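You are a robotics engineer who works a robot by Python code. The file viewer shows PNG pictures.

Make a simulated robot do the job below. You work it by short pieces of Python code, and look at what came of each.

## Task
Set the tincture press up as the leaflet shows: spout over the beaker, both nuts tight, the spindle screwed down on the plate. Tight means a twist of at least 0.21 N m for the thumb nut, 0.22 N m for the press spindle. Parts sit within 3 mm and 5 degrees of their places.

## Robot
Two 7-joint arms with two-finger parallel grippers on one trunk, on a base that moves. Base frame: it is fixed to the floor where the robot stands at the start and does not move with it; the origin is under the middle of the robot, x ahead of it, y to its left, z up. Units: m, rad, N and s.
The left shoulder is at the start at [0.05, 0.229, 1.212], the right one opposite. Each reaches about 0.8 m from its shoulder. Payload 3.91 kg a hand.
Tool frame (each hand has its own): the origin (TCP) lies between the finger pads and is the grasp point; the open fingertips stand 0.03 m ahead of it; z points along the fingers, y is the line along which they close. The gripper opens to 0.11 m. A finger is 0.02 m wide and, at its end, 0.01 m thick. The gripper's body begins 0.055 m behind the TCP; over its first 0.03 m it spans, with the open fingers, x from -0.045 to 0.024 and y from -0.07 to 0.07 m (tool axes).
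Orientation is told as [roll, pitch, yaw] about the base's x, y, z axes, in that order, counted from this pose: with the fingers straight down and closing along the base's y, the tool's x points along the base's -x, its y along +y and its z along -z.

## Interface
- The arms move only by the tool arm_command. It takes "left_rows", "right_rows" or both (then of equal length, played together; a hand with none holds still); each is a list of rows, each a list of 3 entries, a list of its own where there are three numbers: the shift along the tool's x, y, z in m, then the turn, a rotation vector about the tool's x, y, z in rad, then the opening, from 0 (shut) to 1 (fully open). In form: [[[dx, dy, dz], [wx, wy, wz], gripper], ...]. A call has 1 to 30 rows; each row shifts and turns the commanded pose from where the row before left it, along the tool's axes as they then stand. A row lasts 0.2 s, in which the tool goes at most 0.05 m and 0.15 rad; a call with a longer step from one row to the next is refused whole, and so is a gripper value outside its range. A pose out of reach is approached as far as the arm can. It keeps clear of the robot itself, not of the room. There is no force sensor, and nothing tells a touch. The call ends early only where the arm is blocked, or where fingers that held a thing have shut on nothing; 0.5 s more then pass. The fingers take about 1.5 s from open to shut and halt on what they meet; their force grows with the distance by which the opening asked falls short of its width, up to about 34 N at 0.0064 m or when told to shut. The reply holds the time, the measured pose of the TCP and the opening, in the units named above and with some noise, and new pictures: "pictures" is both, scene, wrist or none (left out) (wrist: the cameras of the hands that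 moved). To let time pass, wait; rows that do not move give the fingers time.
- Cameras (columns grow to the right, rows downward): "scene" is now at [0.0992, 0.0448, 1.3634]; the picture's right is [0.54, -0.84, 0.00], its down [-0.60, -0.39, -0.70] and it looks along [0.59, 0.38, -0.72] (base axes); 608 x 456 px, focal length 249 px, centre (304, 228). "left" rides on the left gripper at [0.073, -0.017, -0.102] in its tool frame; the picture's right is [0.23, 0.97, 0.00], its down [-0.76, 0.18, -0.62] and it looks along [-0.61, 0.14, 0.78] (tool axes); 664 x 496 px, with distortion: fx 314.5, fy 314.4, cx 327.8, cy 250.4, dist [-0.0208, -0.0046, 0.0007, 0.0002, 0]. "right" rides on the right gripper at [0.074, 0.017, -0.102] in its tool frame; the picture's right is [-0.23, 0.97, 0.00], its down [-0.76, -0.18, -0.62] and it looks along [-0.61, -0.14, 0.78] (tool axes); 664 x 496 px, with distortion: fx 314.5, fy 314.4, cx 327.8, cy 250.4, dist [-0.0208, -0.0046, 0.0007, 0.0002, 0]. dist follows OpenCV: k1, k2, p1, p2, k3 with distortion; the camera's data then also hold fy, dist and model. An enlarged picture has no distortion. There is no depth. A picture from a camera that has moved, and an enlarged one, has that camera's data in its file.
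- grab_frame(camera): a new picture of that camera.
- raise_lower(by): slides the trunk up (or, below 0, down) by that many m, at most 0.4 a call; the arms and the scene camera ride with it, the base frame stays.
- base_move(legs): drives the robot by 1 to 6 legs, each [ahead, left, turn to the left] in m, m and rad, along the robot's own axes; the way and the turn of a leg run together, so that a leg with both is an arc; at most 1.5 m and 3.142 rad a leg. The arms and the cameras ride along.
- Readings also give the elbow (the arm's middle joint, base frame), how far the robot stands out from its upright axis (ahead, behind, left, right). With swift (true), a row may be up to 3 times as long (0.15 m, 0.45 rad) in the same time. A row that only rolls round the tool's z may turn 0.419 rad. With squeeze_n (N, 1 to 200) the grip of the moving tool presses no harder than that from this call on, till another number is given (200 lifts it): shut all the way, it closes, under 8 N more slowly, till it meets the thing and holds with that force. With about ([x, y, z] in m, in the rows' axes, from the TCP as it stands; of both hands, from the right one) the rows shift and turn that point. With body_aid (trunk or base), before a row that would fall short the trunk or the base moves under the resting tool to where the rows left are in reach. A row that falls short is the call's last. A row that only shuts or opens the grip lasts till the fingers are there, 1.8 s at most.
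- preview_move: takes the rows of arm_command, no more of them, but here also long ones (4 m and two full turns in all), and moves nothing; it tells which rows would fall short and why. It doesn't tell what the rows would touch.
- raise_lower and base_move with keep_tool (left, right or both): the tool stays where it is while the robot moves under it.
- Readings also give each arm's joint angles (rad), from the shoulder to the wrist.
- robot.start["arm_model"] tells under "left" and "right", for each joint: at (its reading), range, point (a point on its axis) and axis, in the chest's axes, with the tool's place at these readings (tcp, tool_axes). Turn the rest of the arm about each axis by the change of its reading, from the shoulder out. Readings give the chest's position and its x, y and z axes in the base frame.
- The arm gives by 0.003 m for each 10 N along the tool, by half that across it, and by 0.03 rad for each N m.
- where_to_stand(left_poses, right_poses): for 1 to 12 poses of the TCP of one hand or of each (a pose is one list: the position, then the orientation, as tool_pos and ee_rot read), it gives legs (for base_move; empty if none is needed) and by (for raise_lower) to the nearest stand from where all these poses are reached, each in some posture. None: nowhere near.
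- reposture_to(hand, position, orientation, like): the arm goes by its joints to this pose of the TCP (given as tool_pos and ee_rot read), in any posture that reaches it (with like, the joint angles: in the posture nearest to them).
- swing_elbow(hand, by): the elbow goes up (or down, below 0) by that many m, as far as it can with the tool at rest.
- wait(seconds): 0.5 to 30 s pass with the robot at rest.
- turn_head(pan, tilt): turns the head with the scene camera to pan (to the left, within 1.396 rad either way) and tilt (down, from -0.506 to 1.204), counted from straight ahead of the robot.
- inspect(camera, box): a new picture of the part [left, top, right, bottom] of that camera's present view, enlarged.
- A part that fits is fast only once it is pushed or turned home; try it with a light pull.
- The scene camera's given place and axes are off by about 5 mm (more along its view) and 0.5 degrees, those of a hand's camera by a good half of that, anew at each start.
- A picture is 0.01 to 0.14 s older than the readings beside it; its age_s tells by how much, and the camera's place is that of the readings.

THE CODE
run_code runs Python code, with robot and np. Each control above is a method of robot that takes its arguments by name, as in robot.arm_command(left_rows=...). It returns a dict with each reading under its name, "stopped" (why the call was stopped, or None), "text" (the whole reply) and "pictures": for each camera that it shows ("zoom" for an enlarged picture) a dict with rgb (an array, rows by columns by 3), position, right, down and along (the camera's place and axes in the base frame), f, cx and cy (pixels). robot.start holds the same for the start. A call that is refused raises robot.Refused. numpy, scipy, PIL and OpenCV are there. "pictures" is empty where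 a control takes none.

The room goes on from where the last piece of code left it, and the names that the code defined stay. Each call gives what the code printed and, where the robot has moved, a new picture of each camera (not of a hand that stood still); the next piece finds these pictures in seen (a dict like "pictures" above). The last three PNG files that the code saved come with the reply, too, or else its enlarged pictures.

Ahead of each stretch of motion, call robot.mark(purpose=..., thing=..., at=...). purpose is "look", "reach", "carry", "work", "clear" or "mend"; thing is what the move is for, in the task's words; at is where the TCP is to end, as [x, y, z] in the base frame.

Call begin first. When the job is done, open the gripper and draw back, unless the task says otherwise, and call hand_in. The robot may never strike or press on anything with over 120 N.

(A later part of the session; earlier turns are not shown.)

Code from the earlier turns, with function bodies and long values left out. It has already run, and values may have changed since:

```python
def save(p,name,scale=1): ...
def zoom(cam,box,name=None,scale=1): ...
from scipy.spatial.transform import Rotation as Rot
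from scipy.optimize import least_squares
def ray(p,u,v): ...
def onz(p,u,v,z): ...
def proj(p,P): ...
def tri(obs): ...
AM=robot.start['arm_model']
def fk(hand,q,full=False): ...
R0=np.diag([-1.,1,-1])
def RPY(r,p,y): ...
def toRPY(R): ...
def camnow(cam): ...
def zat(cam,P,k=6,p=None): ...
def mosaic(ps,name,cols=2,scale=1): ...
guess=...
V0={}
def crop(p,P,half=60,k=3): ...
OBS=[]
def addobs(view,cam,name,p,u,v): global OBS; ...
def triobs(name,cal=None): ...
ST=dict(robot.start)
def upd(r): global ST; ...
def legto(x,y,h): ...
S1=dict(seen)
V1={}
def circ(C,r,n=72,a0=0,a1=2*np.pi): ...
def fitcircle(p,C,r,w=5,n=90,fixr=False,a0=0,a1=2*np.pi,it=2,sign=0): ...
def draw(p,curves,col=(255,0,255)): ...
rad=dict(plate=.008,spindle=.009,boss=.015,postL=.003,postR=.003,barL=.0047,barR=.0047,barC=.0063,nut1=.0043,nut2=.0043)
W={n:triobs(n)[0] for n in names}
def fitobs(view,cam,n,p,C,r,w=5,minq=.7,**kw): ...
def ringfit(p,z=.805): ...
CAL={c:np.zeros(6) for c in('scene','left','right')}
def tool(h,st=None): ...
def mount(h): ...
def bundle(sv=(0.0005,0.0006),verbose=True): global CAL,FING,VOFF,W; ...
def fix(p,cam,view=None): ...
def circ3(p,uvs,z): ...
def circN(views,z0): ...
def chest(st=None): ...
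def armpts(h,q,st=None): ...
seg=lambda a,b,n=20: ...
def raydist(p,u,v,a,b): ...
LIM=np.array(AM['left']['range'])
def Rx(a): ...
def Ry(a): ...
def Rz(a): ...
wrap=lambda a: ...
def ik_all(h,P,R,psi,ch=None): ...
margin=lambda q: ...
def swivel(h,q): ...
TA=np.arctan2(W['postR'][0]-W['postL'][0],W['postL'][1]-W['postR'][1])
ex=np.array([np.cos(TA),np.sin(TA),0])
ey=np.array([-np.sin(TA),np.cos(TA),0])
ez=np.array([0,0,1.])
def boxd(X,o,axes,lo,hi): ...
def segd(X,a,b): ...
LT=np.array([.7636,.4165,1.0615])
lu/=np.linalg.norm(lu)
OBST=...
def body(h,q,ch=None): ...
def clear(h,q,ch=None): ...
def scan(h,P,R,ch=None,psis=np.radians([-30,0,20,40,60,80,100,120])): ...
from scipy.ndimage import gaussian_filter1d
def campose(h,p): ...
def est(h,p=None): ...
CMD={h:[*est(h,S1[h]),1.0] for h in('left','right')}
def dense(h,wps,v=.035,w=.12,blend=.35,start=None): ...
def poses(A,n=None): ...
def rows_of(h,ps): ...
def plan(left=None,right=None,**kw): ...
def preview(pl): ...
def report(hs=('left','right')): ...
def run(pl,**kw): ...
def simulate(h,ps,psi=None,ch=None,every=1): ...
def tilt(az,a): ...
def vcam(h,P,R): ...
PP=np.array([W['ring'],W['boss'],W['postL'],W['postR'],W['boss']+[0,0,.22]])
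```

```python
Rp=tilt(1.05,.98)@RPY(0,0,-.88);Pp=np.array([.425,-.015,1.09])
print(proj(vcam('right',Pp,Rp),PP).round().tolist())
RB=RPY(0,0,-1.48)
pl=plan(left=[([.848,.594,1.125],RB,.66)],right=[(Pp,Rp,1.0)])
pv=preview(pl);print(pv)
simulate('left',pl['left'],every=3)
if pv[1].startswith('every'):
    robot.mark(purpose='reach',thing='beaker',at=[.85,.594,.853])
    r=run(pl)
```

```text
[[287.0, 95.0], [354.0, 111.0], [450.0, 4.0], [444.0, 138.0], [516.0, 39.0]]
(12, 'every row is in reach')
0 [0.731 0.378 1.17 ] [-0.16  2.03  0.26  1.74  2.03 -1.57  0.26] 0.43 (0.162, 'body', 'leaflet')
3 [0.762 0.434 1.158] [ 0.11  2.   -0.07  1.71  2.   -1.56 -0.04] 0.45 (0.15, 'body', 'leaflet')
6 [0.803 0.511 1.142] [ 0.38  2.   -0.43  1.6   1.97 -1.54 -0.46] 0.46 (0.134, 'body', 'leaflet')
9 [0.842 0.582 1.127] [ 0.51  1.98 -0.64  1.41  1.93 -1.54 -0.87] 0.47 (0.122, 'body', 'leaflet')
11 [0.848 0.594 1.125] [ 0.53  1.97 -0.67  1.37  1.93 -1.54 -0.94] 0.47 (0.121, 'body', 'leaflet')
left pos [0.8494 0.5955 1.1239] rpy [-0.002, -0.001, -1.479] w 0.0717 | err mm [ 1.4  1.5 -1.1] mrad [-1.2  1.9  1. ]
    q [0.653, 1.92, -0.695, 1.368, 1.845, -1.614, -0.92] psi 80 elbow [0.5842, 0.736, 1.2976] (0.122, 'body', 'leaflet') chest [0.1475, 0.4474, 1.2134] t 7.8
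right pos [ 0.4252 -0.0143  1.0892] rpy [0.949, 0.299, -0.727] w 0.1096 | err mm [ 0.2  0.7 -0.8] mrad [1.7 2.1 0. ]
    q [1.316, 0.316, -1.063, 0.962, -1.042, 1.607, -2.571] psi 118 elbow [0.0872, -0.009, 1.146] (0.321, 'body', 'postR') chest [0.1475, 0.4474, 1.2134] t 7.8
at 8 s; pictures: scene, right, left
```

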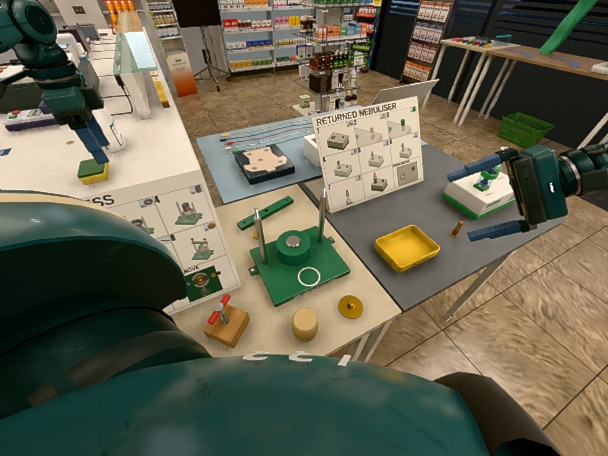

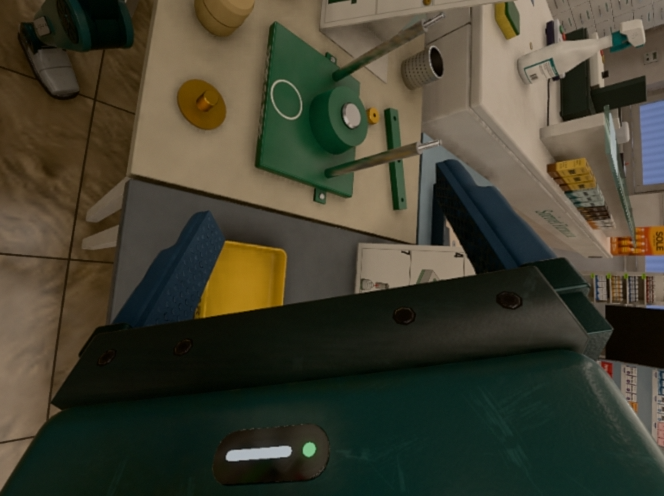

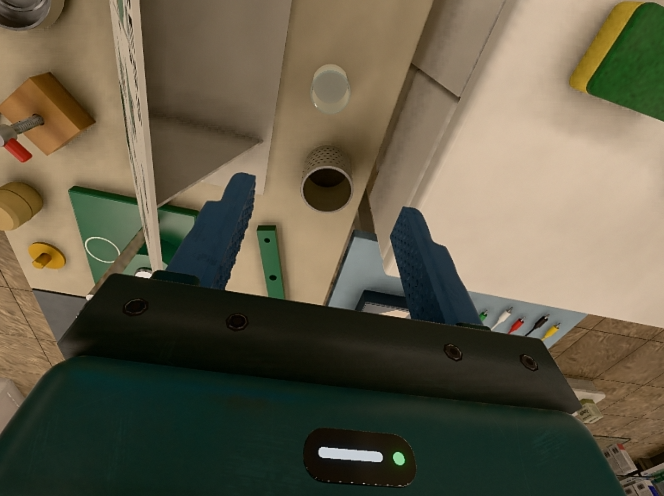

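```python
S2=dict(seen);V2={}
guess.update({k:list(v) for k,v in W.items()})
for n in['beaker','basket','barL','barC','ring','plate']: V2['left',n]=zat('left',guess[n],6,fix(S2['left'],'left'))
for n in['plate','ring','boss','tabR','postL','postR','barR','nut2']: V2['right',n]=zat('right',guess[n],6,fix(S2['right'],'right'))
def ringfit(p,z=.817):
    im=p['rgb'].astype(float); H,Wd=im.shape[:2]
    vv,uu=np.mgrid[:H,:Wd]; d=np.array(p['along'])+((uu+.5-p['cx'])/p['f'])[...,None]*p['right']+((vv+.5-p['cy'])/p['f'])[...,None]*p['down']
    P=p['position']+d*((z-p['position'][2])/d[...,2])[...,None];rr=np.linalg.norm(P[...,:2]-W['ring'][:2],axis=2)
    m=(abs(rr-.027)<.005)&(im[...,0]>0.85*np.percentile(im[...,0][abs(rr-.027)<.005],95))
    Q=P[m][:,:2]; o=least_squares(lambda x:np.linalg.norm(Q-x[:2],axis=1)-x[2],[*W['ring'][:2],.027],loss='cauchy',f_scale=.001)
    return np.array([*o.x[:2],z]),o.x[2],len(Q)
def autoobs(view,cam,n,p,w=12):
    pf=fix(p,cam)
    if n=='ring': C,r,q=ringfit(pf,W[n][2]);ok=abs(r-.0269)<.0005
    else:
        C,r,q=fitcircle(pf,W[n],rad[n],w=w,fixr=True,it=3);ok=q>.72
    print(view,cam,n,np.round((C-W[n])[:2]*1e3,1),round(r*1e3,2),round(q,2),ok)
    if ok: addobs(view,cam,n,p,*proj(pf,C)[0])
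for (c,n),p in V2.items():
    if n in rad or n=='ring': autoobs(2,c,n,p)
pb2=fix(V2['left','beaker'],'left');pk2=fix(V2['left','basket'],'left')
mosaic([pb2,pk2],'a.png')
L2=fix(S2['left'],'left')
print('counter edge',[onz(L2,u,v,.934) for u,v in[(508,0),(462,98),(415,195)]])
print('gusset tip',onz(L2,262,141,.80),'plate edge',onz(L2,291,0,.80),'leaflet top',onz(L2,141,0,1.06),onz(L2,157,200,1.06))
```

```text
2 left barL [-0.7 -0.3] 4.85 1.0 True
2 left barC [-0.4 -0.4] 6.9 1.0 True
2 left ring [-0.8 -0.4] 26.92 2804 True
2 left plate [-0.6 -0.3] 8.0 0.9 True
2 right plate [1.6 2.4] 8.0 0.9 True
2 right ring [2.1 2.6] 27.02 4449 True
2 right boss [2.6 3. ] 17.0 1.0 True
2 right postL [-0.3 -0.1] 3.0 0.52 False
2 right postR [-0.1  0.2] 3.0 0.72 True
2 right barR [4.2 2.7] 4.85 1.0 True
2 right nut2 [2.9 2.9] 4.3 1.0 True
counter edge [array([0.9504, 0.7182, 0.934 ]), array([0.9557, 0.6466, 0.934 ]), array([0.962 , 0.5475, 0.934 ])]
gusset tip [0.7846 0.4998 0.8   ] plate edge [0.7842 0.6626 0.8   ] leaflet top [0.7456 0.649  1.06  ] [0.7526 0.5472 1.06  ]
at 8 s; pictures: a.png
```

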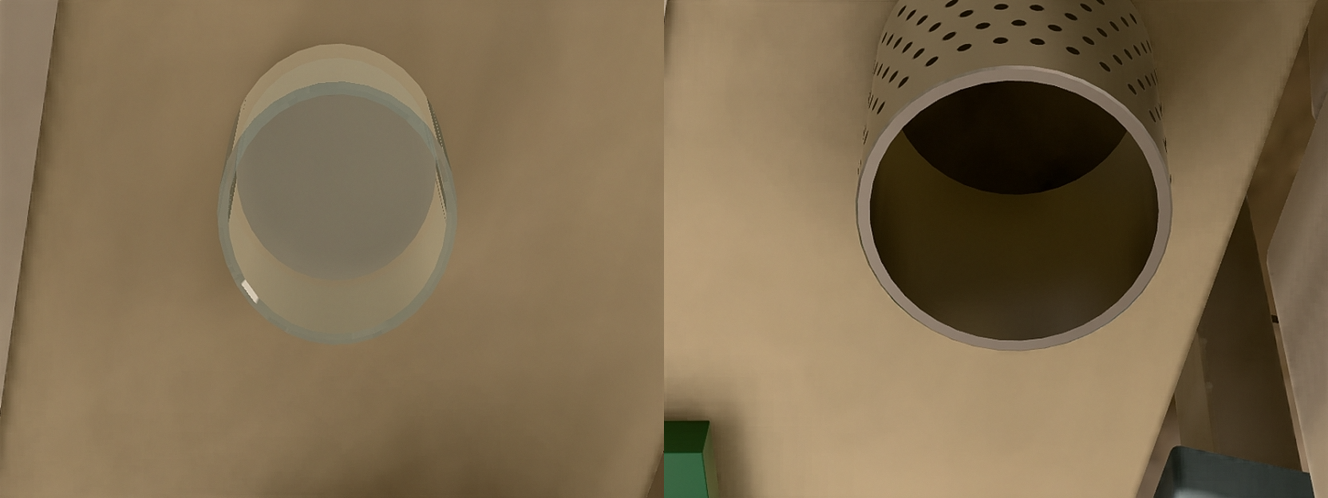

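```python
OBS=[o for o in OBS if not(o['view']==2 and o['name']=='postR')]
for n in('postL','postR'):
    pf=fix(V2['right',n],'right');C,r,q=fitcircle(pf,W[n]+[.0045,.004,0],.003,w=5,fixr=True,it=3);print(C-W[n],q)
    if q>.85: addobs(2,'right',n,V2['right',n],*proj(pf,C)[0])
bundle()
for k,v in VOFF.items(): print(k,np.round(v*1e3,2))
pb2=fix(V2['left','beaker'],'left',2);pk2=fix(V2['left','basket'],'left',2);pk=fix(V1['left','beaker'],'left',1)
print('beaker rim',circN([(pb2,[(340,81.5),(457,215),(335,343),(218,215),(250,123),(425,126)]),(pk,[(431,75),(454,140),(420,232),(360,300),(290,328),(235,310),(216,266)])],.845))
print('beaker foot',circ3(pb2,[(335,44),(245,97),(426,92),(283,58),(390,59)],.7985))
for z in(.866,.868,.87):
    print(fitcircle(pk2,[.883,.4895,z],.031,8,sign=1),fitcircle(fix(V1['left','basket'],'left',1),[.883,.4895,z],.031,8,sign=1))
print('basket outer',circ3(pk2,[(856-664,215),(1172-664,210),(1015-664,351),(1012-664,65)],.8675))
for z in(.7985,.8015):print('basket floor',circ3(pk2,[(902-664,130),(1015-664,194.5),(1127-664,134),(950-664,177)],z))
```

```text
[0.0032 0.0048 0.    ] 1.0
[0.0044 0.004  0.    ] 1.0
cost 26.113816456117355 nobs 65 rms mrad 0.12915120379994438 finger [0.0097 0.0556 0.0292] 0.6402304524879404
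scene [-2.2 -0.2 -4.1  2.6  1.8 -4. ] [0.6 0.7 1.  0.8 0.8 0.8]
left [ 0.4 -1.7 -8.8 -1.8 -0.4  2.9] [0.2 0.4 0.9 0.7 0.7 0.7]
right [ 3.5  0.4 -6.3  2.5 -3.2 -1. ] [0.2 0.4 0.8 0.7 0.8 0.7]
barC [0.8528 0.2641 0.8164] [0.4 0.4 0.8]
barL [0.8257 0.3447 0.8164] [0.4 0.4 0.7]
barR [0.8798 0.1836 0.8164] [0.5 0.4 0.8]
boss [0.6543 0.2449 0.8668] [0.4 0.3 0.7]
nut1 [0.4231 0.4268 0.8157] [0.4 0.4 0.8]
nut2 [0.7623 0.3189 0.8156] [0.4 0.4 0.7]
plate [0.4538 0.1768 0.831 ] [0.4 0.3 0.7]
postL [0.6485 0.3296 1.0136] [0.4 0.3 0.7]
postR [0.66   0.1603 1.0138] [0.4 0.3 0.7]
ring [0.5626 0.2386 0.8193] [0.4 0.3 0.7]
spindle [0.5181 0.4564 0.9032] [0.4 0.4 0.8]
tabL [0.6459 0.3666 0.8093] [0.4 0.4 0.8]
tabR [0.6627 0.1235 0.8093] [0.5 0.4 0.8]
('0', 'left') [ 0.25 -0.11  0.11  0.04 -0.1   0.77]
('0', 'right') [-0.17 -0.16  0.25 -0.17 -0.22 -0.38]
('0', 'scene') [-0.04 -0.35  0.39 -0.05 -0.1   0.08]
('1', 'left') [-0.46  0.43 -1.09 -0.12  0.07 -0.56]
('1', 'right') [ 0.69  0.09 -0.11 -0.18  0.57  0.01]
('1', 'scene') [ 0.    0.34 -0.42  0.08  0.12 -0.12]
('2', 'left') [ 0.11  0.21  0.11 -0.12 -0.01  0.01]
('2', 'right') [-0.66  0.36  0.28  0.38 -0.56  0.62]
beaker rim (array([0.8518, 0.5953, 0.8434, 0.0229]), np.float64(0.0005391459973619374))
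beaker foot (array([0.8522, 0.5945, 0.7985]), np.float64(0.023809317793739283))
(array([0.8833, 0.4873, 0.866 ]), np.float64(0.03132624305015309), 1.0) (array([0.8851, 0.4901, 0.866 ]), np.float64(0.031206465810173084), 1.0)
(array([0.883 , 0.4883, 0.868 ]), np.float64(0.03115715343034021), 1.0) (array([0.884 , 0.4898, 0.868 ]), np.float64(0.031056094955945055), 1.0)
(array([0.8827, 0.4894, 0.87  ]), np.float64(0.03099043294932252), 1.0) (array([0.883 , 0.4895, 0.87  ]), np.float64(0.030902676564180973), 1.0)
basket outer (array([0.8829, 0.4884, 0.8675]), np.float64(0.03423126891320331))
basket floor (array([0.8829, 0.4894, 0.7985]), np.float64(0.031526104490356276))
basket floor (array([0.8825, 0.4906, 0.8015]), np.float64(0.03130826398932462))
at 8 s; pictures: none, as the robot has not moved
```

```python
ZT=0.8005;LT=LT+[0,0,.002]
OBST['counter']=lambda X:boxd(X,np.array([.969,.429,.936]),[ex,ey,ez],[0,0,-1],[2,1,0])
def elbow_for(h,psi):
    q0=np.array(ST[h+'_joint angles']);q=min(ik_all(h,CMD[h][0],CMD[h][1],np.radians(psi)),key=lambda s_:np.abs(wrap(s_-q0)).sum())
    return armpts(h,q)[2][3][2]-armpts(h,q0)[2][3][2],q
by,q=elbow_for('left',38);print(by,q)
r=upd(robot.swing_elbow(hand='left',by=float(by)));print(r['text'][:200]);report(['left'])
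if np.degrees(swivel('left',ST['left_joint angles']))<50:
    pl=plan(left=[([.8505,.5942,.905],RB,.66)]);pv=preview(pl);print(pv)
    if pv[1].startswith('every'): r=run(pl)
```

```text
0.10525702946483695 [ 0.0585  2.2682 -0.7438  1.3736  2.4458 -1.2236 -1.1666]
t: 9.2
left_tool_pos: [0.8484, 0.5947, 1.1242]
left_ee_rot: [0.001, 0.001, -1.476]
left_gripper_width: 0.0717
left_joint angles: [0.087, 2.25, -0.737, 1.37, 2.41, -1.244, -1.148]
left_elbow: [0.5711, 
left pos [0.8484 0.5947 1.1242] rpy [0.001, 0.001, -1.476] w 0.0717 | err mm [ 0.4  0.7 -0.8] mrad [ 1.1 -0.9  4. ]
    q [0.087, 2.25, -0.737, 1.37, 2.41, -1.244, -1.148] psi 40 elbow [0.5711, 0.6745, 1.397] (0.12, 'body', 'leaflet') chest [0.1473, 0.4469, 1.2133] t 9.2
(10, 'every row is in reach')
left pos [0.852  0.5943 0.907 ] rpy [0.0, -0.002, -1.478] w 0.0717 | err mm [1.5 0.1 2. ] mrad [-2.  -0.2  2. ]
    q [-0.168, 1.855, -0.684, 1.346, 2.176, -0.867, -1.04] psi 40 elbow [0.6292, 0.6794, 1.2817] (0.046, 'body', 'counter') chest [0.1481, 0.4459, 1.2118] t 11.4
at 12 s; pictures: scene, left
```

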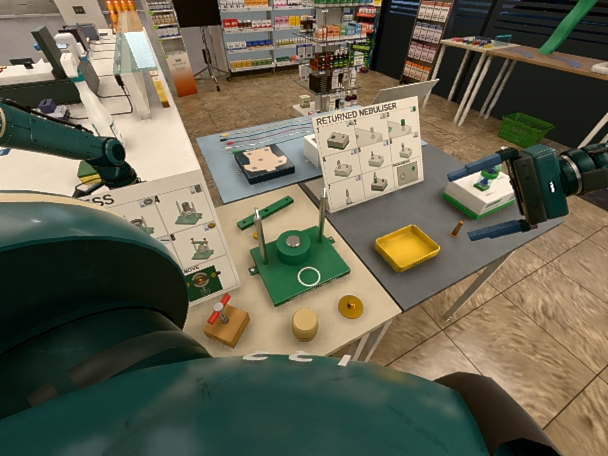

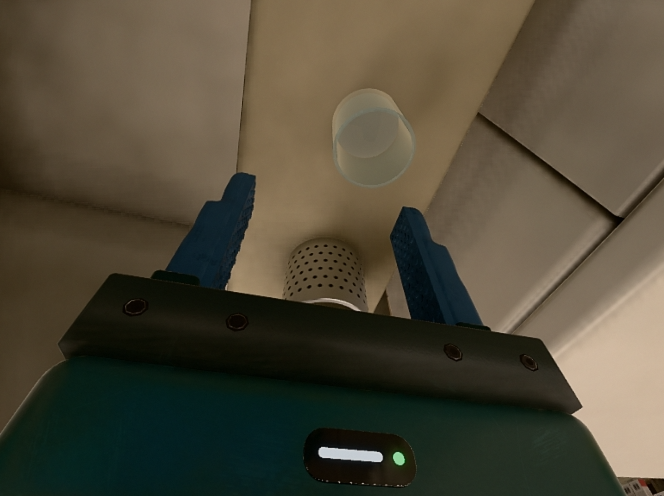

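```python
S3=dict(seen);L3=fix(S3['left'],'left')
print('beaker',onz(L3,374,145,.845),'plate edge',onz(L3,250,0,.802),onz(L3,237,168,.802))
p3=fix(zoom('left',[270,70,490,235]),'left')
p3b=fix(zoom('left',[240,200,420,335]),'left')
ps3=fix(zoom('scene',[60,110,260,260]),'scene')
mosaic([draw(p3,[circ([.8515,.595,.845],.0228)]),draw(p3b,[circ([.883,.4894,.87],.034),circ([.883,.4894,.8005],.034)]),draw(ps3,[seg(LT,LT+.4*ey)]),camnow('right')],'a.png')
```

```text
beaker [0.8683 0.6222 0.845 ] plate edge [0.7854 0.6613 0.802 ] [0.793  0.5633 0.802 ]
at 12 s; pictures: a.png
```

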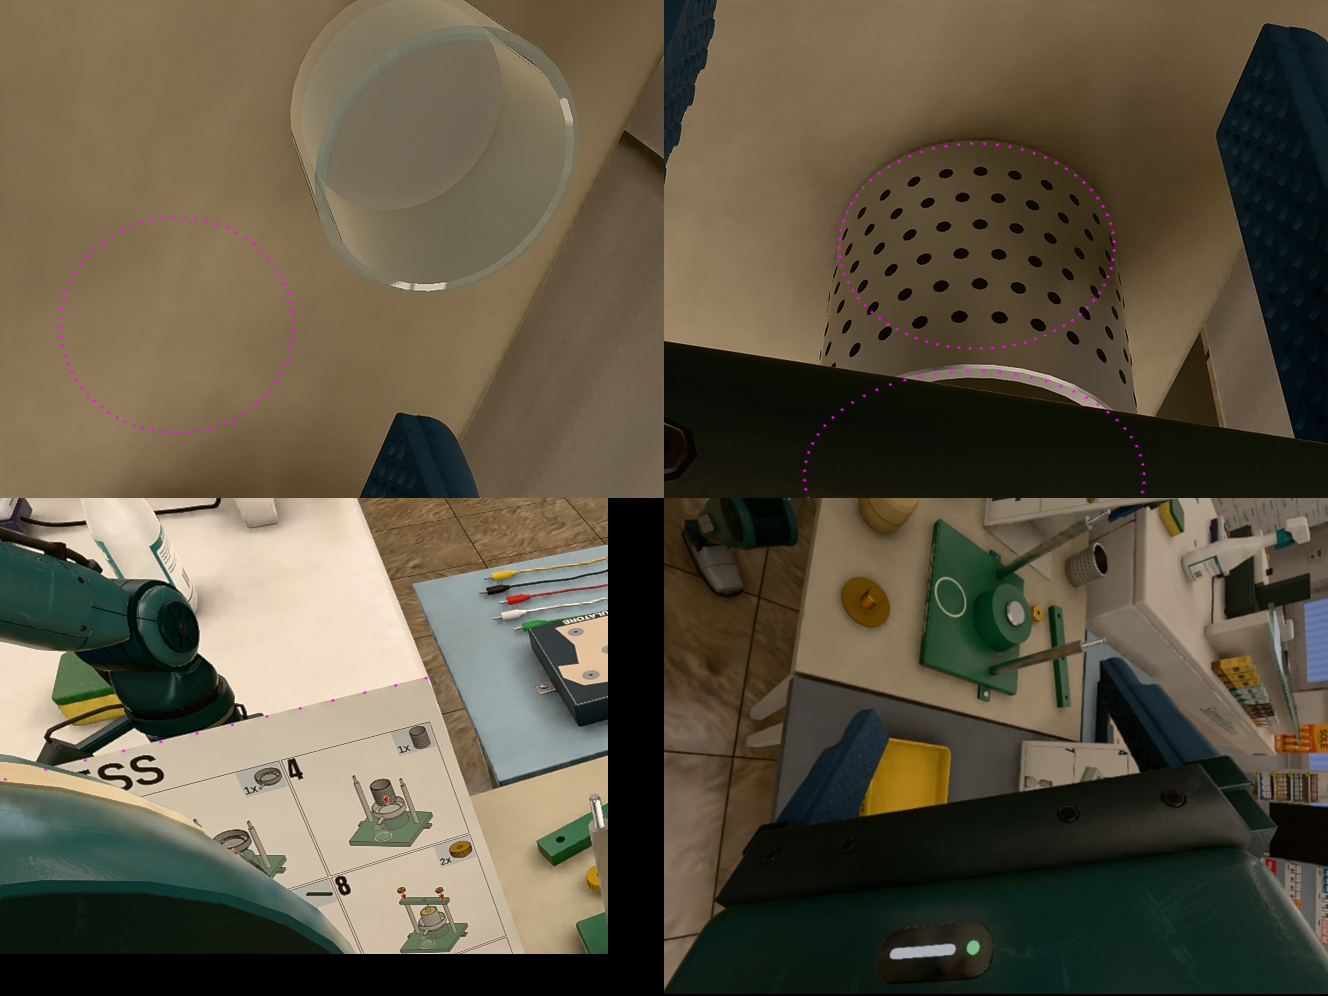

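```python
print(circ3(p3,[(470,26),(579,140),(425,291),(315,185),(370,72),(530,245)],.845))
print(circ3(p3,[(290,115),(315,42),(360,3),(297,75)],.8005))
p=camnow('left');print(p['position'],S3['left']['position'],np.abs(p['rgb'].astype(float)-S3['left']['rgb'])[80:190,320:420].mean(),np.abs(p['rgb'].astype(float)-S3['left']['rgb'])[80:190,100:200].mean())
for y in(-1.48,-1.35):scan('left',[.868,.623,.848],RPY(0,0,y),psis=np.radians([40,50]))
P,R=est('left',p);print(P-CMD['left'][0])
# body half width from own camera
for uv in[(59,345),(582,409)]:
    o,d=ray(L3,*uv);o=R.T@(o-P);d=R.T@d;print(o+d*(.024-o[0])/d[0])
```

```text
(array([0.8865, 0.6393, 0.845 ]), np.float64(0.022432757649995843))
(array([0.8854, 0.6383, 0.8005]), np.float64(0.021572015473967435))
[0.8268 0.6665 1.0077] [0.8267 0.6665 1.0079] 9.290060606060607 0.8488181818181818
   40 [-0.65  1.7  -0.25  1.11  2.2  -0.85 -1.18] 0.5 (0.017, 'body', 'counter')
   40 [-0.65  1.7  -0.25  1.11 -0.95  0.85  1.96] 0.5 (0.017, 'body', 'counter')
   50 [-0.26  1.61 -0.5   1.11  2.01 -0.93 -1.12] 0.85 (0.017, 'body', 'counter')
   50 [-0.26  1.61 -0.5   1.11 -1.13  0.93  2.02] 0.89 (0.017, 'body', 'counter')
   40 [-0.65  1.7  -0.25  1.11  2.2  -0.85 -1.05] 0.5 (0.012, 'body', 'counter')
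   40 [-0.65  1.7  -0.25  1.11 -0.95  0.85  2.09] 0.5 (0.012, 'body', 'counter')
   50 [-0.26  1.61 -0.5   1.11  2.01 -0.93 -0.99] 0.85 (0.012, 'body', 'counter')
   50 [-0.26  1.61 -0.5   1.11 -1.13  0.93  2.15] 0.85 (0.012, 'body', 'counter')
[0.0009 0.0004 0.0016]
[ 0.024  -0.0548 -0.0752]
[ 0.024   0.0526 -0.0756]
at 12 s; pictures: none, as the robot has not moved
```

```python
out=[]
for i in range(2):
    p=fix(zoom('left',[310,20,530,185]),'left');C,rr,q=fitcircle(p,[.8865,.6393,.845],.0225,5);print(C,rr,q,p['position']);out.append(draw(p,[circ(C,rr)]))
    if i==0: r=upd(robot.wait(seconds=1.0));print(r['t'])
mosaic(out,'a.png')
```

```text
[0.8861 0.6393 0.845 ] 0.022440910223748778 0.6777777777777778 [0.825  0.6731 1.0135]
12.6
[0.8863 0.6391 0.845 ] 0.022679233454824487 0.4111111111111111 [0.8249 0.6731 1.0138]
at 13 s; pictures: scene, a.png
```

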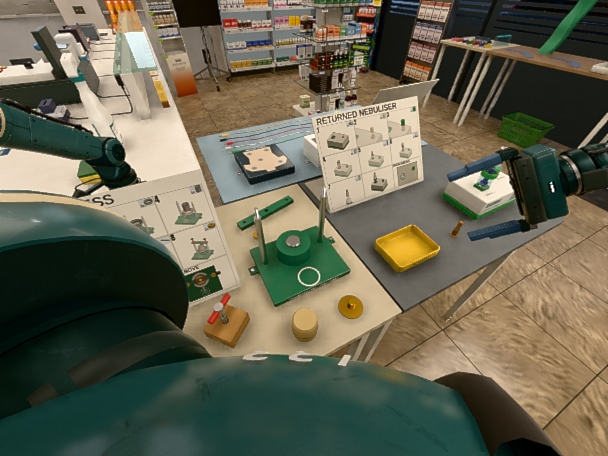

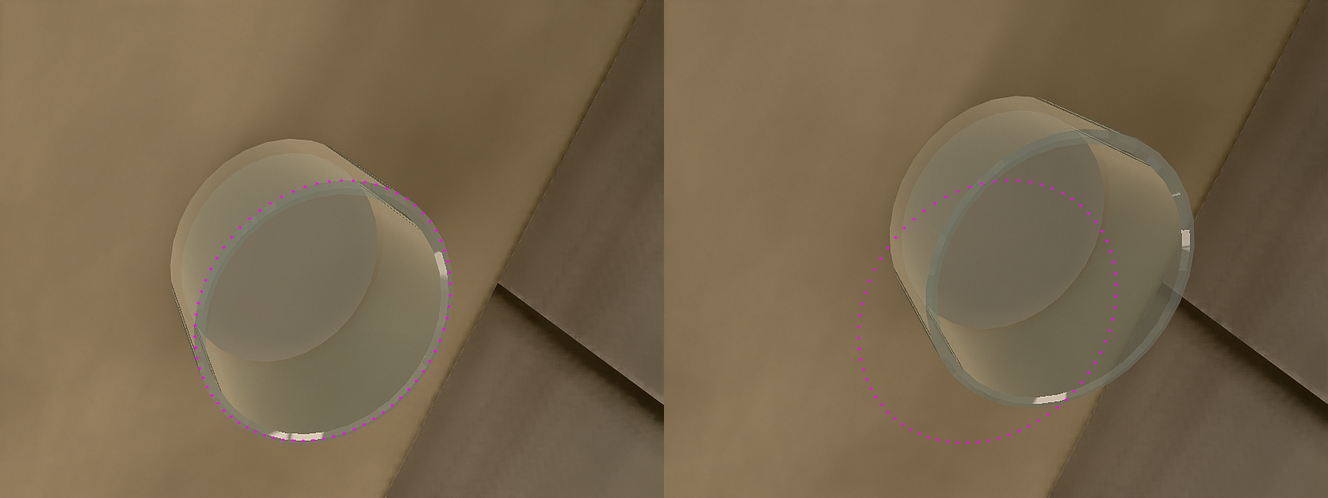

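```python
Cb,rb=circ3(p,[(1090-664,128),(1195-664,235),(1030-664,406),(926-664,305),(990-664,170),(1140-664,355)],.845);print(Cb,rb)
print(fitcircle(p,Cb,rb,4))
print('table edge',onz(p,1062-664,497,.8005),onz(p,1310-664,0,.8005))
Lc=fix(camnow('left'),'left');print('counter',[onz(Lc,u,v,.93) for u,v in[(620,218),(560,290),(660,172)]])
OBST['gusset']=lambda X:np.minimum(segd(X,np.array([.785,.5,.8]),np.array([.756,.5,1.06])),segd(X,np.array([.77,.735,.8]),np.array([.741,.735,1.06])))
RG=RPY(0,-.17,TA);print(RG[:,2])
Gc=np.array([Cb[0],Cb[1],.833]);PG=Gc-RG[:,2]*.0165;print(PG)
PH=PG-RG[:,2]*.052
pl=plan(left=[([.878,.625,.908],RPY(0,-.05,-1.05),.66),(PH,RG,.66)]);print(preview(pl));simulate('left',pl['left'],every=2)
scan('left',PG,RG,psis=np.radians([40,50]))
```

```text
[0.8946 0.6496 0.845 ] 0.022622574208626844
(array([0.8948, 0.6494, 0.845 ]), np.float64(0.02276772497611571), 0.9111111111111111)
table edge [0.9422 0.5976 0.8005] [0.9315 0.7014 0.8005]
counter [array([0.9313, 0.6516, 0.93  ]), array([0.9373, 0.6188, 0.93  ]), array([0.9292, 0.6678, 0.93  ])]
[ 0.1688  0.0116 -0.9856]
[0.8918 0.6495 0.8493]
(16, 'every row is in reach')
0 [0.851 0.595 0.905] [-0.18  1.85 -0.68  1.34  2.18 -0.86 -1.03] 0.69 (0.044, 'body', 'counter')
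2 [0.862 0.607 0.906] [-0.16  1.83 -0.7   1.27  2.22 -0.87 -0.94] 0.64 (0.034, 'body', 'counter')
4 [0.876 0.623 0.908] [-0.14  1.81 -0.73  1.19  2.27 -0.89 -0.8 ] 0.59 (0.029, 'body', 'counter')
6 [0.879 0.63  0.907] [-0.06  1.81 -0.8   1.2   2.27 -0.85 -0.57] 0.59 (0.029, 'body', 'counter')
8 [0.88  0.635 0.905] [ 0.01  1.81 -0.88  1.22  2.24 -0.8  -0.32] 0.62 (0.03, 'body', 'counter')
10 [0.881 0.64  0.903] [ 0.07  1.81 -0.94  1.25  2.2  -0.77 -0.06] 0.67 (0.031, 'cam', 'leaflet')
12 [0.882 0.645 0.902] [ 0.11  1.82 -0.98  1.27  2.14 -0.73  0.22] 0.72 (0.031, 'cam', 'leaflet')
14 [0.883 0.649 0.901] [ 0.12  1.82 -1.    1.28  2.1  -0.72  0.43] 0.75 (0.033, 'cam', 'leaflet')
15 [0.883 0.649 0.901] [ 0.13  1.82 -1.    1.28  2.1  -0.72  0.44] 0.75 (0.033, 'cam', 'leaflet')
   40 [ 2.93  1.46  2.44  1.13  2.1  -0.68  0.4 ] 0.04 (0.024, 'fore', 'leaflet')
   40 [ 2.93  1.46  2.44  1.13 -1.04  0.68 -2.75] 0.04 (0.024, 'fore', 'leaflet')
   40 [-0.21  1.68 -0.7   1.13  2.1  -0.68  0.4 ] 0.76 (0.024, 'fore', 'leaflet')
   40 [-0.21  1.68 -0.7   1.13 -1.04  0.68 -2.75] 0.26 (0.024, 'fore', 'leaflet')
   50 [ 0.82  1.63 -1.58  1.13  1.91 -0.77  0.46] 0.93 (0.017, 'fore', 'leaflet')
   50 [ 0.82  1.63 -1.58  1.13 -1.23  0.77 -2.69] 0.32 (0.017, 'fore', 'leaflet')
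at 13 s; pictures: scene
```

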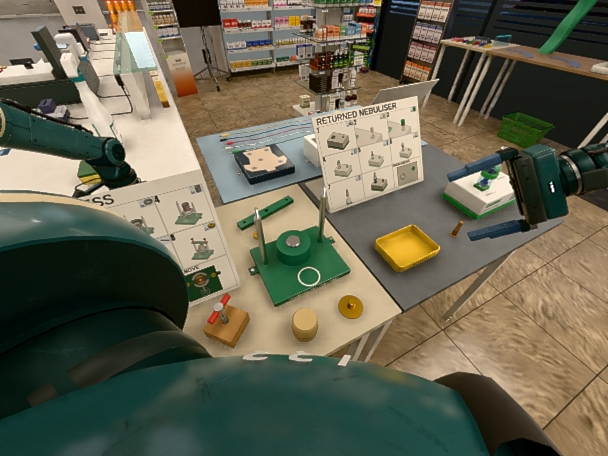

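```python
pr=fix(zoom('right',[400,0,560,130]),'right',2);plc=fix(zoom('left',[440,100,664,380]),'left');psh=fix(zoom('scene',[450,125,608,255]),'scene')
mosaic([pr,plc,psh,V0['scene','postL']],'a.png')
```

```text
at 13 s; pictures: a.png
```

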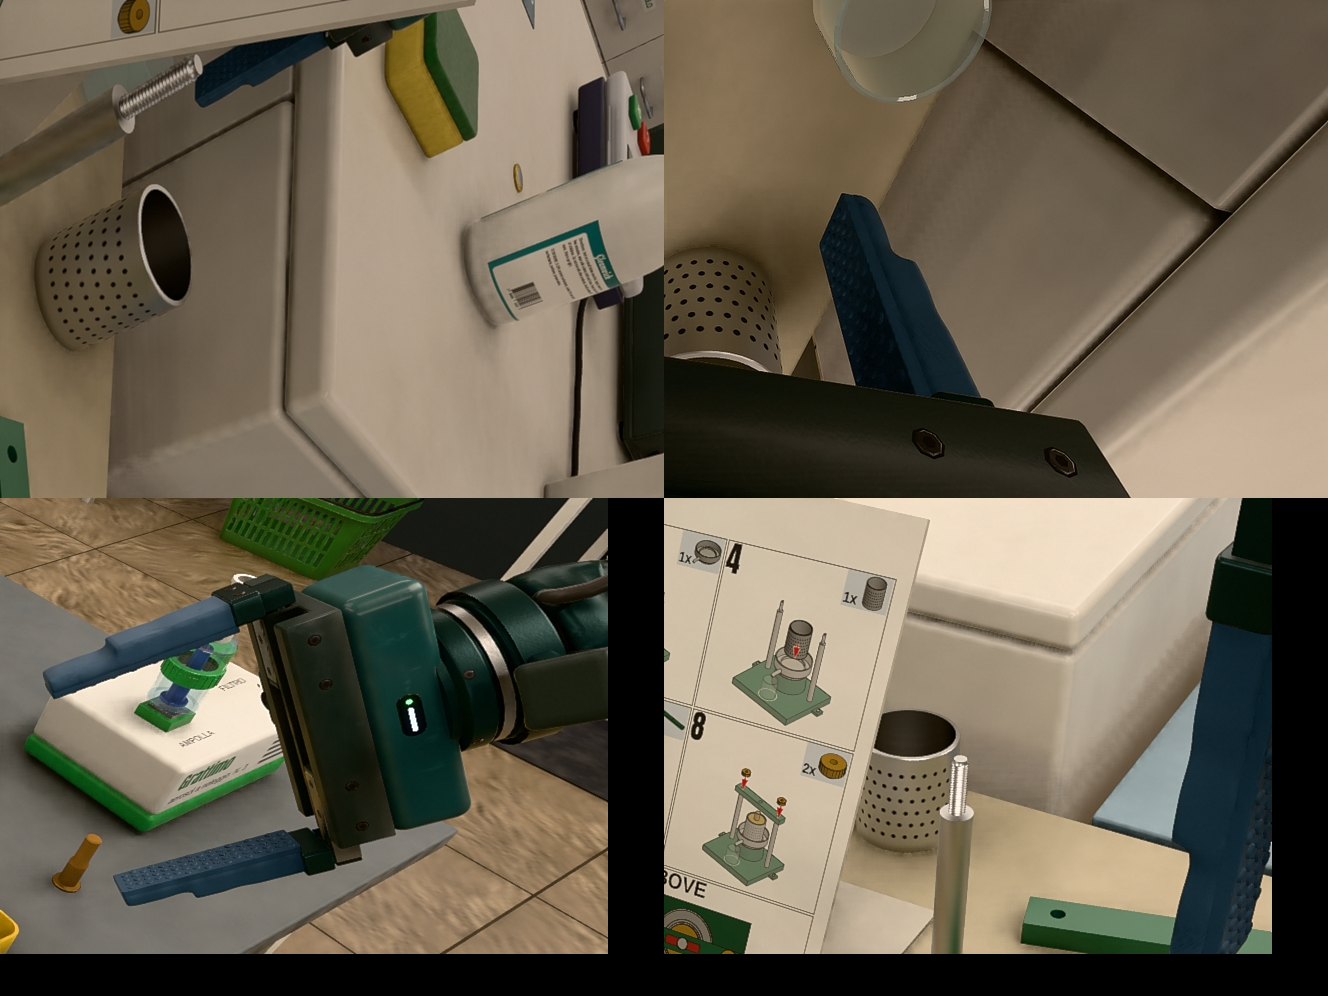

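```python
print('seam T',tri([(pr,294,99),(plc,1229-664,214),(fix(S2['left'],'left',2),461,99)]))
s0=fix(V0['scene','postL'],'scene',0)
print('corner seam',tri([(pr,285,411),(s0,1074-664,649-498),(fix(S1['left'],'left',1),483,219)]))
print('corner top',tri([(pr,326,398),(s0,1075-664,616-498)]))
P,R=est('right')
for uv in[(386,565),(470,806),(332,602),(395,830),(426,590)]:
    o,d=ray(psh,uv[0],uv[1]-498);o=R.T@(o-P);d=R.T@d;print(uv,o+d*(.022-o[0])/d[0])
for uv in[(60,698),(42,672),(108,638),(213,598),(265,573),(362,861),(128,906),(205,895),(305,868),(115,875)]:
    o,d=ray(psh,uv[0],uv[1]-498);o=R.T@(o-P);d=R.T@d;print(uv,o+d*(.01-o[0])/d[0])
```

```text
seam T (array([0.9731, 0.6425, 0.8986]), [0.0013, 0.0009, 0.0012])
corner seam (array([0.9971, 0.4303, 0.8989]), [0.0036, 0.0015, 0.0033])
corner top (array([0.9879, 0.4272, 0.9253]), [0.0003, 0.0003])
(386, 565) [ 0.022   0.0659 -0.0913]
(470, 806) [ 0.022  -0.0506 -0.1004]
(332, 602) [ 0.022   0.0589 -0.0727]
(395, 830) [ 0.022  -0.0528 -0.0748]
(426, 590) [ 0.022   0.0501 -0.1012]
(60, 698) [0.01   0.056  0.0277]
(42, 672) [0.01   0.0714 0.031 ]
(108, 638) [0.01   0.0754 0.0022]
(213, 598) [ 0.01    0.0752 -0.0384]
(265, 573) [ 0.01    0.0773 -0.0576]
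(362, 861) [ 0.01   -0.0718 -0.0645]
(128, 906) [ 0.01   -0.0641  0.0298]
(205, 895) [ 0.01   -0.0689 -0.0028]
(305, 868) [ 0.01   -0.0679 -0.0436]
(115, 875) [ 0.01   -0.0445  0.0307]
at 13 s; pictures: none, as the robot has not moved
```

```python
OBST['counter']=lambda X:boxd(X,np.array([.986,.424,.93]),[ex,ey,ez],[0,0,-1],[2,1,0])
def body(h,q,ch=None):
    c,Rc=ch or chest();P,R,pts,ax=fk(h,q,True);P=c+Rc@P;R=Rc@R;pts=c+pts@Rc.T;s=1 if h=='left' else -1
    B={'upper':(seg(pts[1],pts[3],12),.055),'elbow':(seg(pts[3],pts[4],5),.048),'fore':(seg(pts[4],pts[5],15),.033),'wrist':(seg(pts[5],P-R[:,2]*.11,8),.036)}
    g=np.array([[x,y,z] for x in(-.021,0,.021) for y in np.linspace(-.055,.055,9) for z in(-.059,-.08,-.1)]+[[-.041,y,z] for y in(-.04,-.02,0,.02,.04) for z in(-.059,-.08)]);B['body']=(P+g@R.T,.004)
    B['cam']=(P+np.array([[.082,-s*.019,-.112]])@R.T,.027)
    return B
robot.mark(purpose='reach',thing='beaker',at=[.895,.649,.848])
pl=plan(left=[([.8939,.649,.892],RB,.66)],v=.025);pv=preview(pl);print(pv)
r=run(pl)
def intool(h,p_raw,X):
    P,R=campose(h,p_raw);return R.T@(np.array(X)-P)
praw=zat('left',[.8948,.6494,.845],2.5,fix(r['pictures']['left'],'left'));p=fix(praw,'left')
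C,rr,q=fitcircle(p,[.8948,.6494,.845],.0228,6);print(C,rr,q,intool('left',praw,C),campose('left',praw)[0])
save(draw(p,[circ(C,rr),circ([C[0],C[1],ZT],rr)]),'a.png')
```

```text
(6, 'every row is in reach')
left pos [0.8947 0.6488 0.8917] rpy [-0.001, -0.004, -1.476] w 0.0717 | err mm [ 0.8 -0.2 -0.3] mrad [-4.1  0.6  4. ]
    q [-0.148, 1.653, -0.562, 0.988, 2.087, -1.051, -1.246] psi 51 elbow [0.6341, 0.6927, 1.2247] (0.026, 'body', 'counter') chest [0.1482, 0.4459, 1.2118] t 14.1
Traceback (most recent call last):
  File "code38", line 14, in <module>
    praw=zat('left',[.8948,.6494,.845],2.5,fix(r['pictures']['left'],'left'));p=fix(praw,'left')
                                               ~~~~~~~~~~~~~^^^^^^^^
KeyError: 'left'
at 14 s; pictures: scene, left
```

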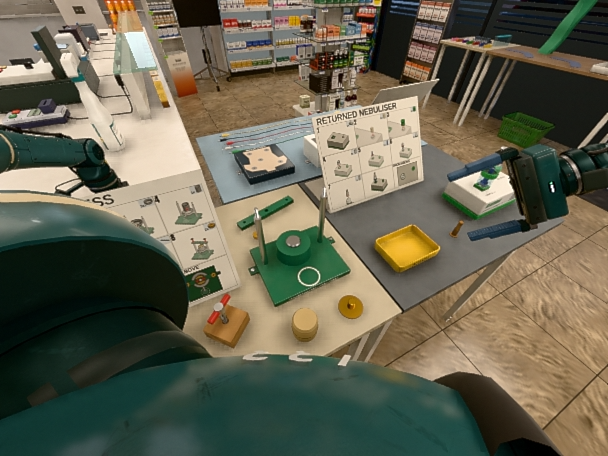

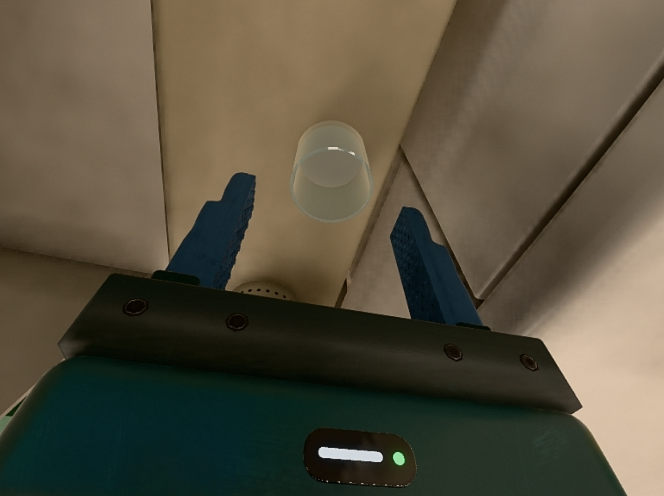

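```python
def look(cam,P,k):
    praw=zat(cam,P,k,fix(camnow(cam),cam));p=fix(praw,cam);p['raw']=praw;return p
p=look('left',[.8948,.6494,.845],2.5)
C,rr,q=fitcircle(p,[.8948,.6494,.845],.0228,6);print(C,rr,q,intool('left',p['raw'],C),campose('left',p['raw'])[0])
save(draw(p,[circ(C,rr),circ([C[0],C[1],ZT],rr)]),'a.png')
scan('left',[.8948,.6494,.852],RB,psis=np.radians([40,50,55,60]))
```

```text
[0.8951 0.6504 0.845 ] 0.022150899944363266 0.5555555555555556 [0.0022 0.0001 0.0467] [0.8953 0.6483 0.8917]
   50 [ 1.37  1.52 -2.12  0.89  2.09 -1.   -1.29] 0.45 (0.016, 'body', 'counter')
   50 [ 1.37  1.52 -2.12  0.89 -1.05  1.    1.85] 0.45 (0.016, 'body', 'counter')
   55 [ 0.6   1.52 -1.27  0.89  2.   -1.04 -1.27] 0.86 (0.016, 'body', 'counter')
   55 [ 0.6   1.52 -1.27  0.89 -1.14  1.04  1.88] 0.86 (0.016, 'body', 'counter')
   60 [ 0.06  1.5  -0.66  0.89  1.92 -1.07 -1.25] 0.86 (0.016, 'body', 'counter')
   60 [ 0.06  1.5  -0.66  0.89 -1.22  1.07  1.89] 0.86 (0.016, 'body', 'counter')
at 14 s; pictures: a.png
```

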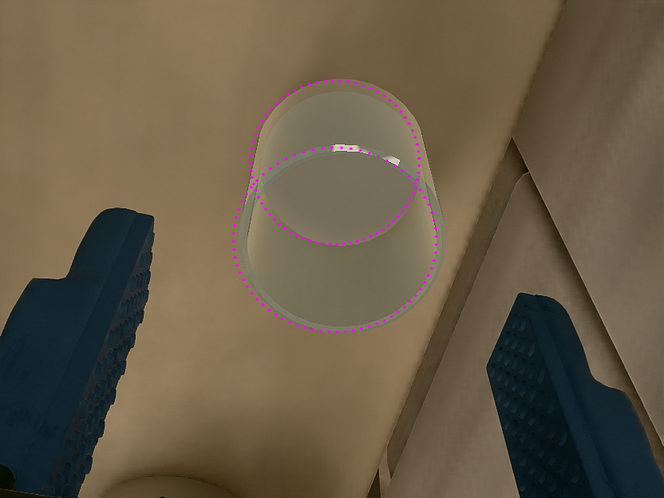

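```python
def clears(h,q,ch=None,lim=.05):
    return sorted((round(float(f(X).min()-r),3),bn,on) for bn,(X,r) in body(h,q,ch).items() for on,f in OBST.items() if f(X).min()-r<lim)
for psi in(50,55,60,65,70,75):
    q=ik_all('left',np.array([.896,.65,.853]),RB,np.radians(psi))[0];print(psi,np.round(q,2),clears('left',q))
```

```text
50 [ 1.36  1.52 -2.11  0.88  2.1  -1.01 -1.29] [(0.015, 'body', 'counter'), (0.031, 'fore', 'leaflet'), (0.04, 'elbow', 'leaflet'), (0.045, 'wrist', 'counter')]
55 [ 0.64  1.52 -1.31  0.88  2.01 -1.04 -1.27] [(0.015, 'body', 'counter'), (0.027, 'fore', 'leaflet'), (0.035, 'elbow', 'leaflet'), (0.045, 'wrist', 'counter')]
60 [ 0.1   1.5  -0.7   0.88  1.92 -1.08 -1.26] [(0.015, 'body', 'counter'), (0.022, 'fore', 'leaflet'), (0.03, 'elbow', 'leaflet'), (0.045, 'wrist', 'counter'), (0.046, 'elbow', 'gusset'), (0.049, 'fore', 'gusset')]
65 [-0.12  1.47 -0.39  0.88  1.84 -1.11 -1.24] [(0.015, 'body', 'counter'), (0.017, 'fore', 'leaflet'), (0.024, 'elbow', 'leaflet'), (0.039, 'elbow', 'gusset'), (0.043, 'fore', 'gusset'), (0.045, 'wrist', 'counter')]
70 [-0.22  1.44 -0.22  0.88  1.75 -1.15 -1.23] [(0.012, 'fore', 'leaflet'), (0.015, 'body', 'counter'), (0.019, 'elbow', 'leaflet'), (0.033, 'elbow', 'gusset'), (0.037, 'fore', 'gusset'), (0.045, 'wrist', 'counter')]
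75 [-0.26  1.4  -0.1   0.88  1.67 -1.19 -1.23] [(0.006, 'fore', 'leaflet'), (0.014, 'elbow', 'leaflet'), (0.015, 'body', 'counter'), (0.028, 'elbow', 'gusset'), (0.032, 'fore', 'gusset'), (0.045, 'wrist', 'counter')]
at 14 s; pictures: none, as the robot has not moved
```

```python
def grip(h,g,sq=None,**kw):
    if sq: kw['squeeze_n']=sq
    return run({h:[(CMD[h][0],CMD[h][1],g)]},**kw)
pl=plan(left=[(CMD['left'][0]+[.0006,.0012,-.039],RB,.62)],v=.02);print(preview(pl));r=run(pl)
if not r['stopped']: r=grip('left',0.,14)
p=look('left',[.8948,.6494,.835],2.5);save(p,'a.png',1.5);print(clears('left',ST['left_joint angles']))
```

```text
(5, 'every row is in reach')
left pos [0.8932 0.6496 0.8524] rpy [-0.001, -0.001, -1.48] w 0.0687 | err mm [-1.3 -0.6 -0.6] mrad [-1.1  0.9 -0. ]
    q [-0.08, 1.492, -0.48, 0.895, 1.883, -1.091, -1.241] psi 62 elbow [0.6286, 0.6961, 1.1763] (0.016, 'body', 'counter') chest [0.1482, 0.4459, 1.2118] t 15.3
left pos [0.8934 0.6496 0.8527] rpy [-0.001, -0.001, -1.48] w 0.0445 | err mm [-1.1 -0.6 -0.3] mrad [-1.1  0.9 -0. ]
    q [-0.08, 1.492, -0.48, 0.895, 1.883, -1.091, -1.241] psi 62 elbow [0.6286, 0.6961, 1.1763] (0.016, 'body', 'counter') chest [0.1482, 0.4459, 1.2117] t 17.1
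[(0.016, 'body', 'counter'), (0.02, 'fore', 'leaflet'), (0.028, 'elbow', 'leaflet'), (0.044, 'elbow', 'gusset'), (0.046, 'fore', 'gusset'), (0.047, 'wrist', 'counter')]
at 17 s; pictures: scene, left, a.png
```

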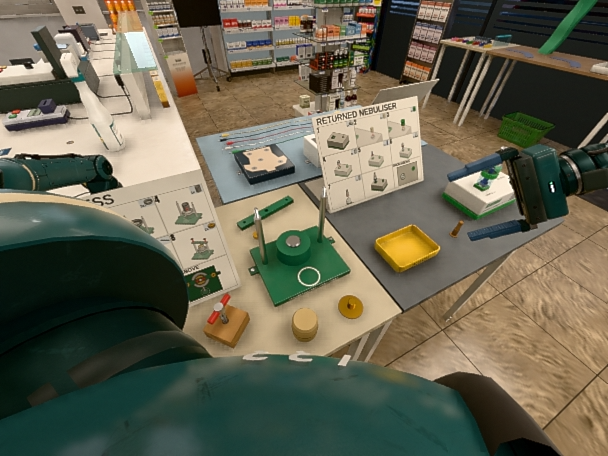

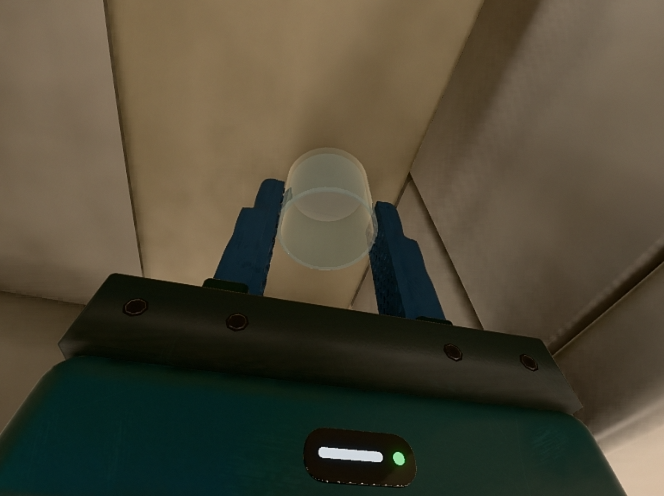

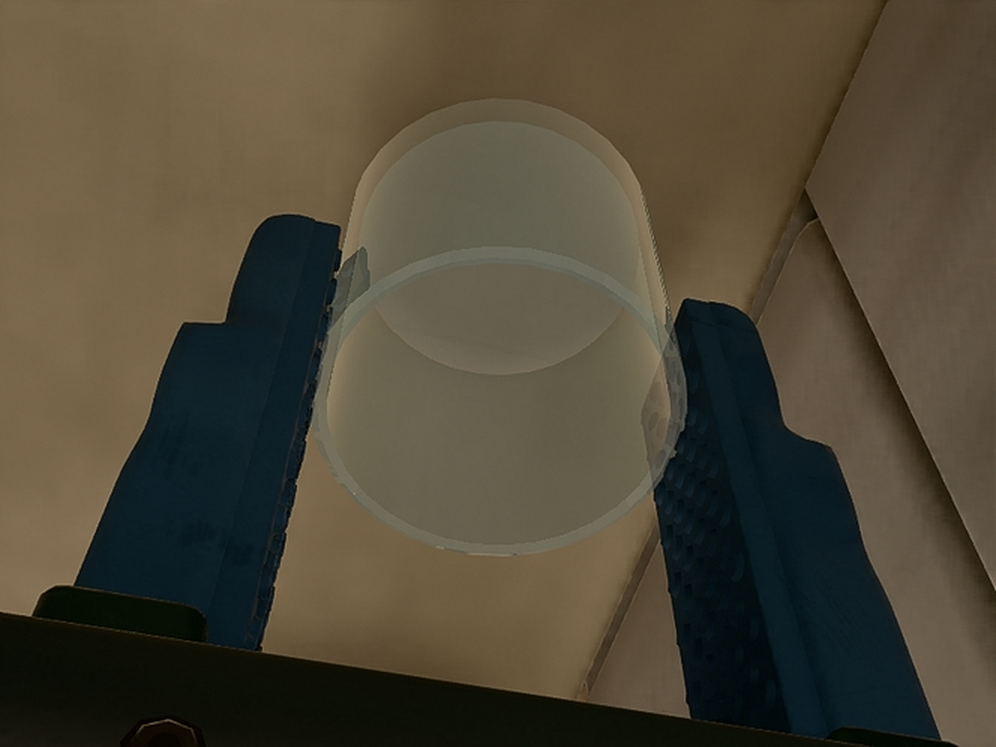

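```python
def toolcam(h,praw):
    """picture with the camera expressed in a 'hand frame' = tool frame turned so z is up (x=-tool x,y=tool y,z=-tool z)"""
    t,Rm=mount(h);e=CAL[h];q=dict(praw);q['position']=R0@(t+Rm@e[:3]);R2=R0@Rm@Rot.from_rotvec(e[3:]).as_matrix();q['right'],q['down'],q['along']=R2.T;return q
pt=toolcam('left',p['raw'])
for z in(-.006,-.008,-.01): print(circ3(pt,np.array([(500,246),(688,405),(500,556),(313,405),(372,288),(630,288),(370,513),(630,513)])/1.5,z))
for z in(-.05,-.052,-.054): print(circ3(pt,np.array([(497,98),(361,178),(636,178),(420,119),(575,119)])/1.5,z))
RR=RPY(0,0,-.1)
pl=plan(left=[([.885,.645,1.0],RB),([.85,.61,1.155],RB),([.68,.40,1.16],RPY(0,0,-.9)),([.575,.255,1.10],RPY(0,0,-.3)),([.5626,.2386,1.0],RR),([.5626,.2386,.905],RR,None,.025)],v=.042,blend=.6)
print(preview(pl));simulate('left',pl['left'],psi=100,every=2)
```

```text
(array([-0.0013, -0.0003, -0.006 ]), np.float64(0.02233648882811269))
(array([ 0.0001,  0.0001, -0.008 ]), np.float64(0.022729651243872964))
(array([ 0.0014,  0.0004, -0.01  ]), np.float64(0.023122813658731943))
(array([-0.0007, -0.0004, -0.05  ]), np.float64(0.02255687374599622))
(array([ 0.0003, -0.0002, -0.052 ]), np.float64(0.02284308355638704))
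(array([ 0.0013,  0.0001, -0.054 ]), np.float64(0.023129293369238448))
(31, 'every row is in reach')
0 [0.894 0.65  0.854] [-0.23  1.22  0.27  0.9   1.28 -1.38 -1.24] 0.63 (-0.023, 'fore', 'leaflet')
2 [0.893 0.649 0.882] [-0.35  1.25  0.41  0.98  1.3  -1.43 -1.2 ] 0.58 (-0.003, 'fore', 'leaflet')
4 [0.888 0.646 0.952] [-0.68  1.31  0.78  1.12  1.35 -1.55 -1.13] 0.45 (0.044, 'elbow', 'leaflet')
6 [0.877 0.637 1.031] [-1.16  1.36  1.33  1.23  1.44 -1.69 -1.06] -0.01 (0.072, 'body', 'leaflet')
8 [0.859 0.619 1.106] [-1.71  1.36  1.95  1.31  1.54 -1.81 -0.97] -0.56 (0.111, 'body', 'leaflet')
10 [0.827 0.582 1.15 ] [-1.98  1.34  2.27  1.46  1.63 -1.88 -0.73] -0.83 (0.141, 'body', 'leaflet')
12 [0.779 0.522 1.157] [-2.01  1.36  2.35  1.69  1.71 -1.9  -0.3 ] -0.86 (0.147, 'body', 'leaflet')
14 [0.728 0.459 1.158] [-2.26  1.44  2.64  1.87  1.77 -1.91  0.16] -1.11 (0.149, 'body', 'leaflet')
16 [0.679 0.398 1.154] [ 2.49  1.48 -2.09  1.99  1.81 -1.9   0.62] 0.1 (0.146, 'body', 'leaflet')
18 [0.637 0.34  1.135] [ 1.72  1.33 -1.35  2.05  1.78 -1.88  1.08] 0.13 (0.13, 'upper', 'leaflet')
20 [0.597 0.286 1.109] [ 1.55  1.13 -1.25  2.05  1.71 -1.84  1.49] 0.16 (0.113, 'upper', 'leaflet')
22 [0.572 0.251 1.059] [ 1.4   1.01 -1.25  2.05  1.58 -1.77  1.77] 0.23 (0.091, 'upper', 'leaflet')
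24 [0.564 0.24  0.993] [ 1.23  0.97 -1.26  2.03  1.41 -1.68  1.88] 0.33 (0.065, 'body', 'postL')
26 [0.563 0.239 0.942] [ 1.1   0.95 -1.27  2.    1.29 -1.6   1.88] 0.41 (0.054, 'upper', 'leaflet')
28 [0.563 0.239 0.911] [ 1.03  0.93 -1.28  1.97  1.22 -1.55  1.86] 0.46 (0.05, 'upper', 'leaflet')
30 [0.563 0.239 0.905] [ 1.02  0.93 -1.28  1.96  1.21 -1.54  1.86] 0.47 (0.05, 'upper', 'leaflet')
at 17 s; pictures: scene
```

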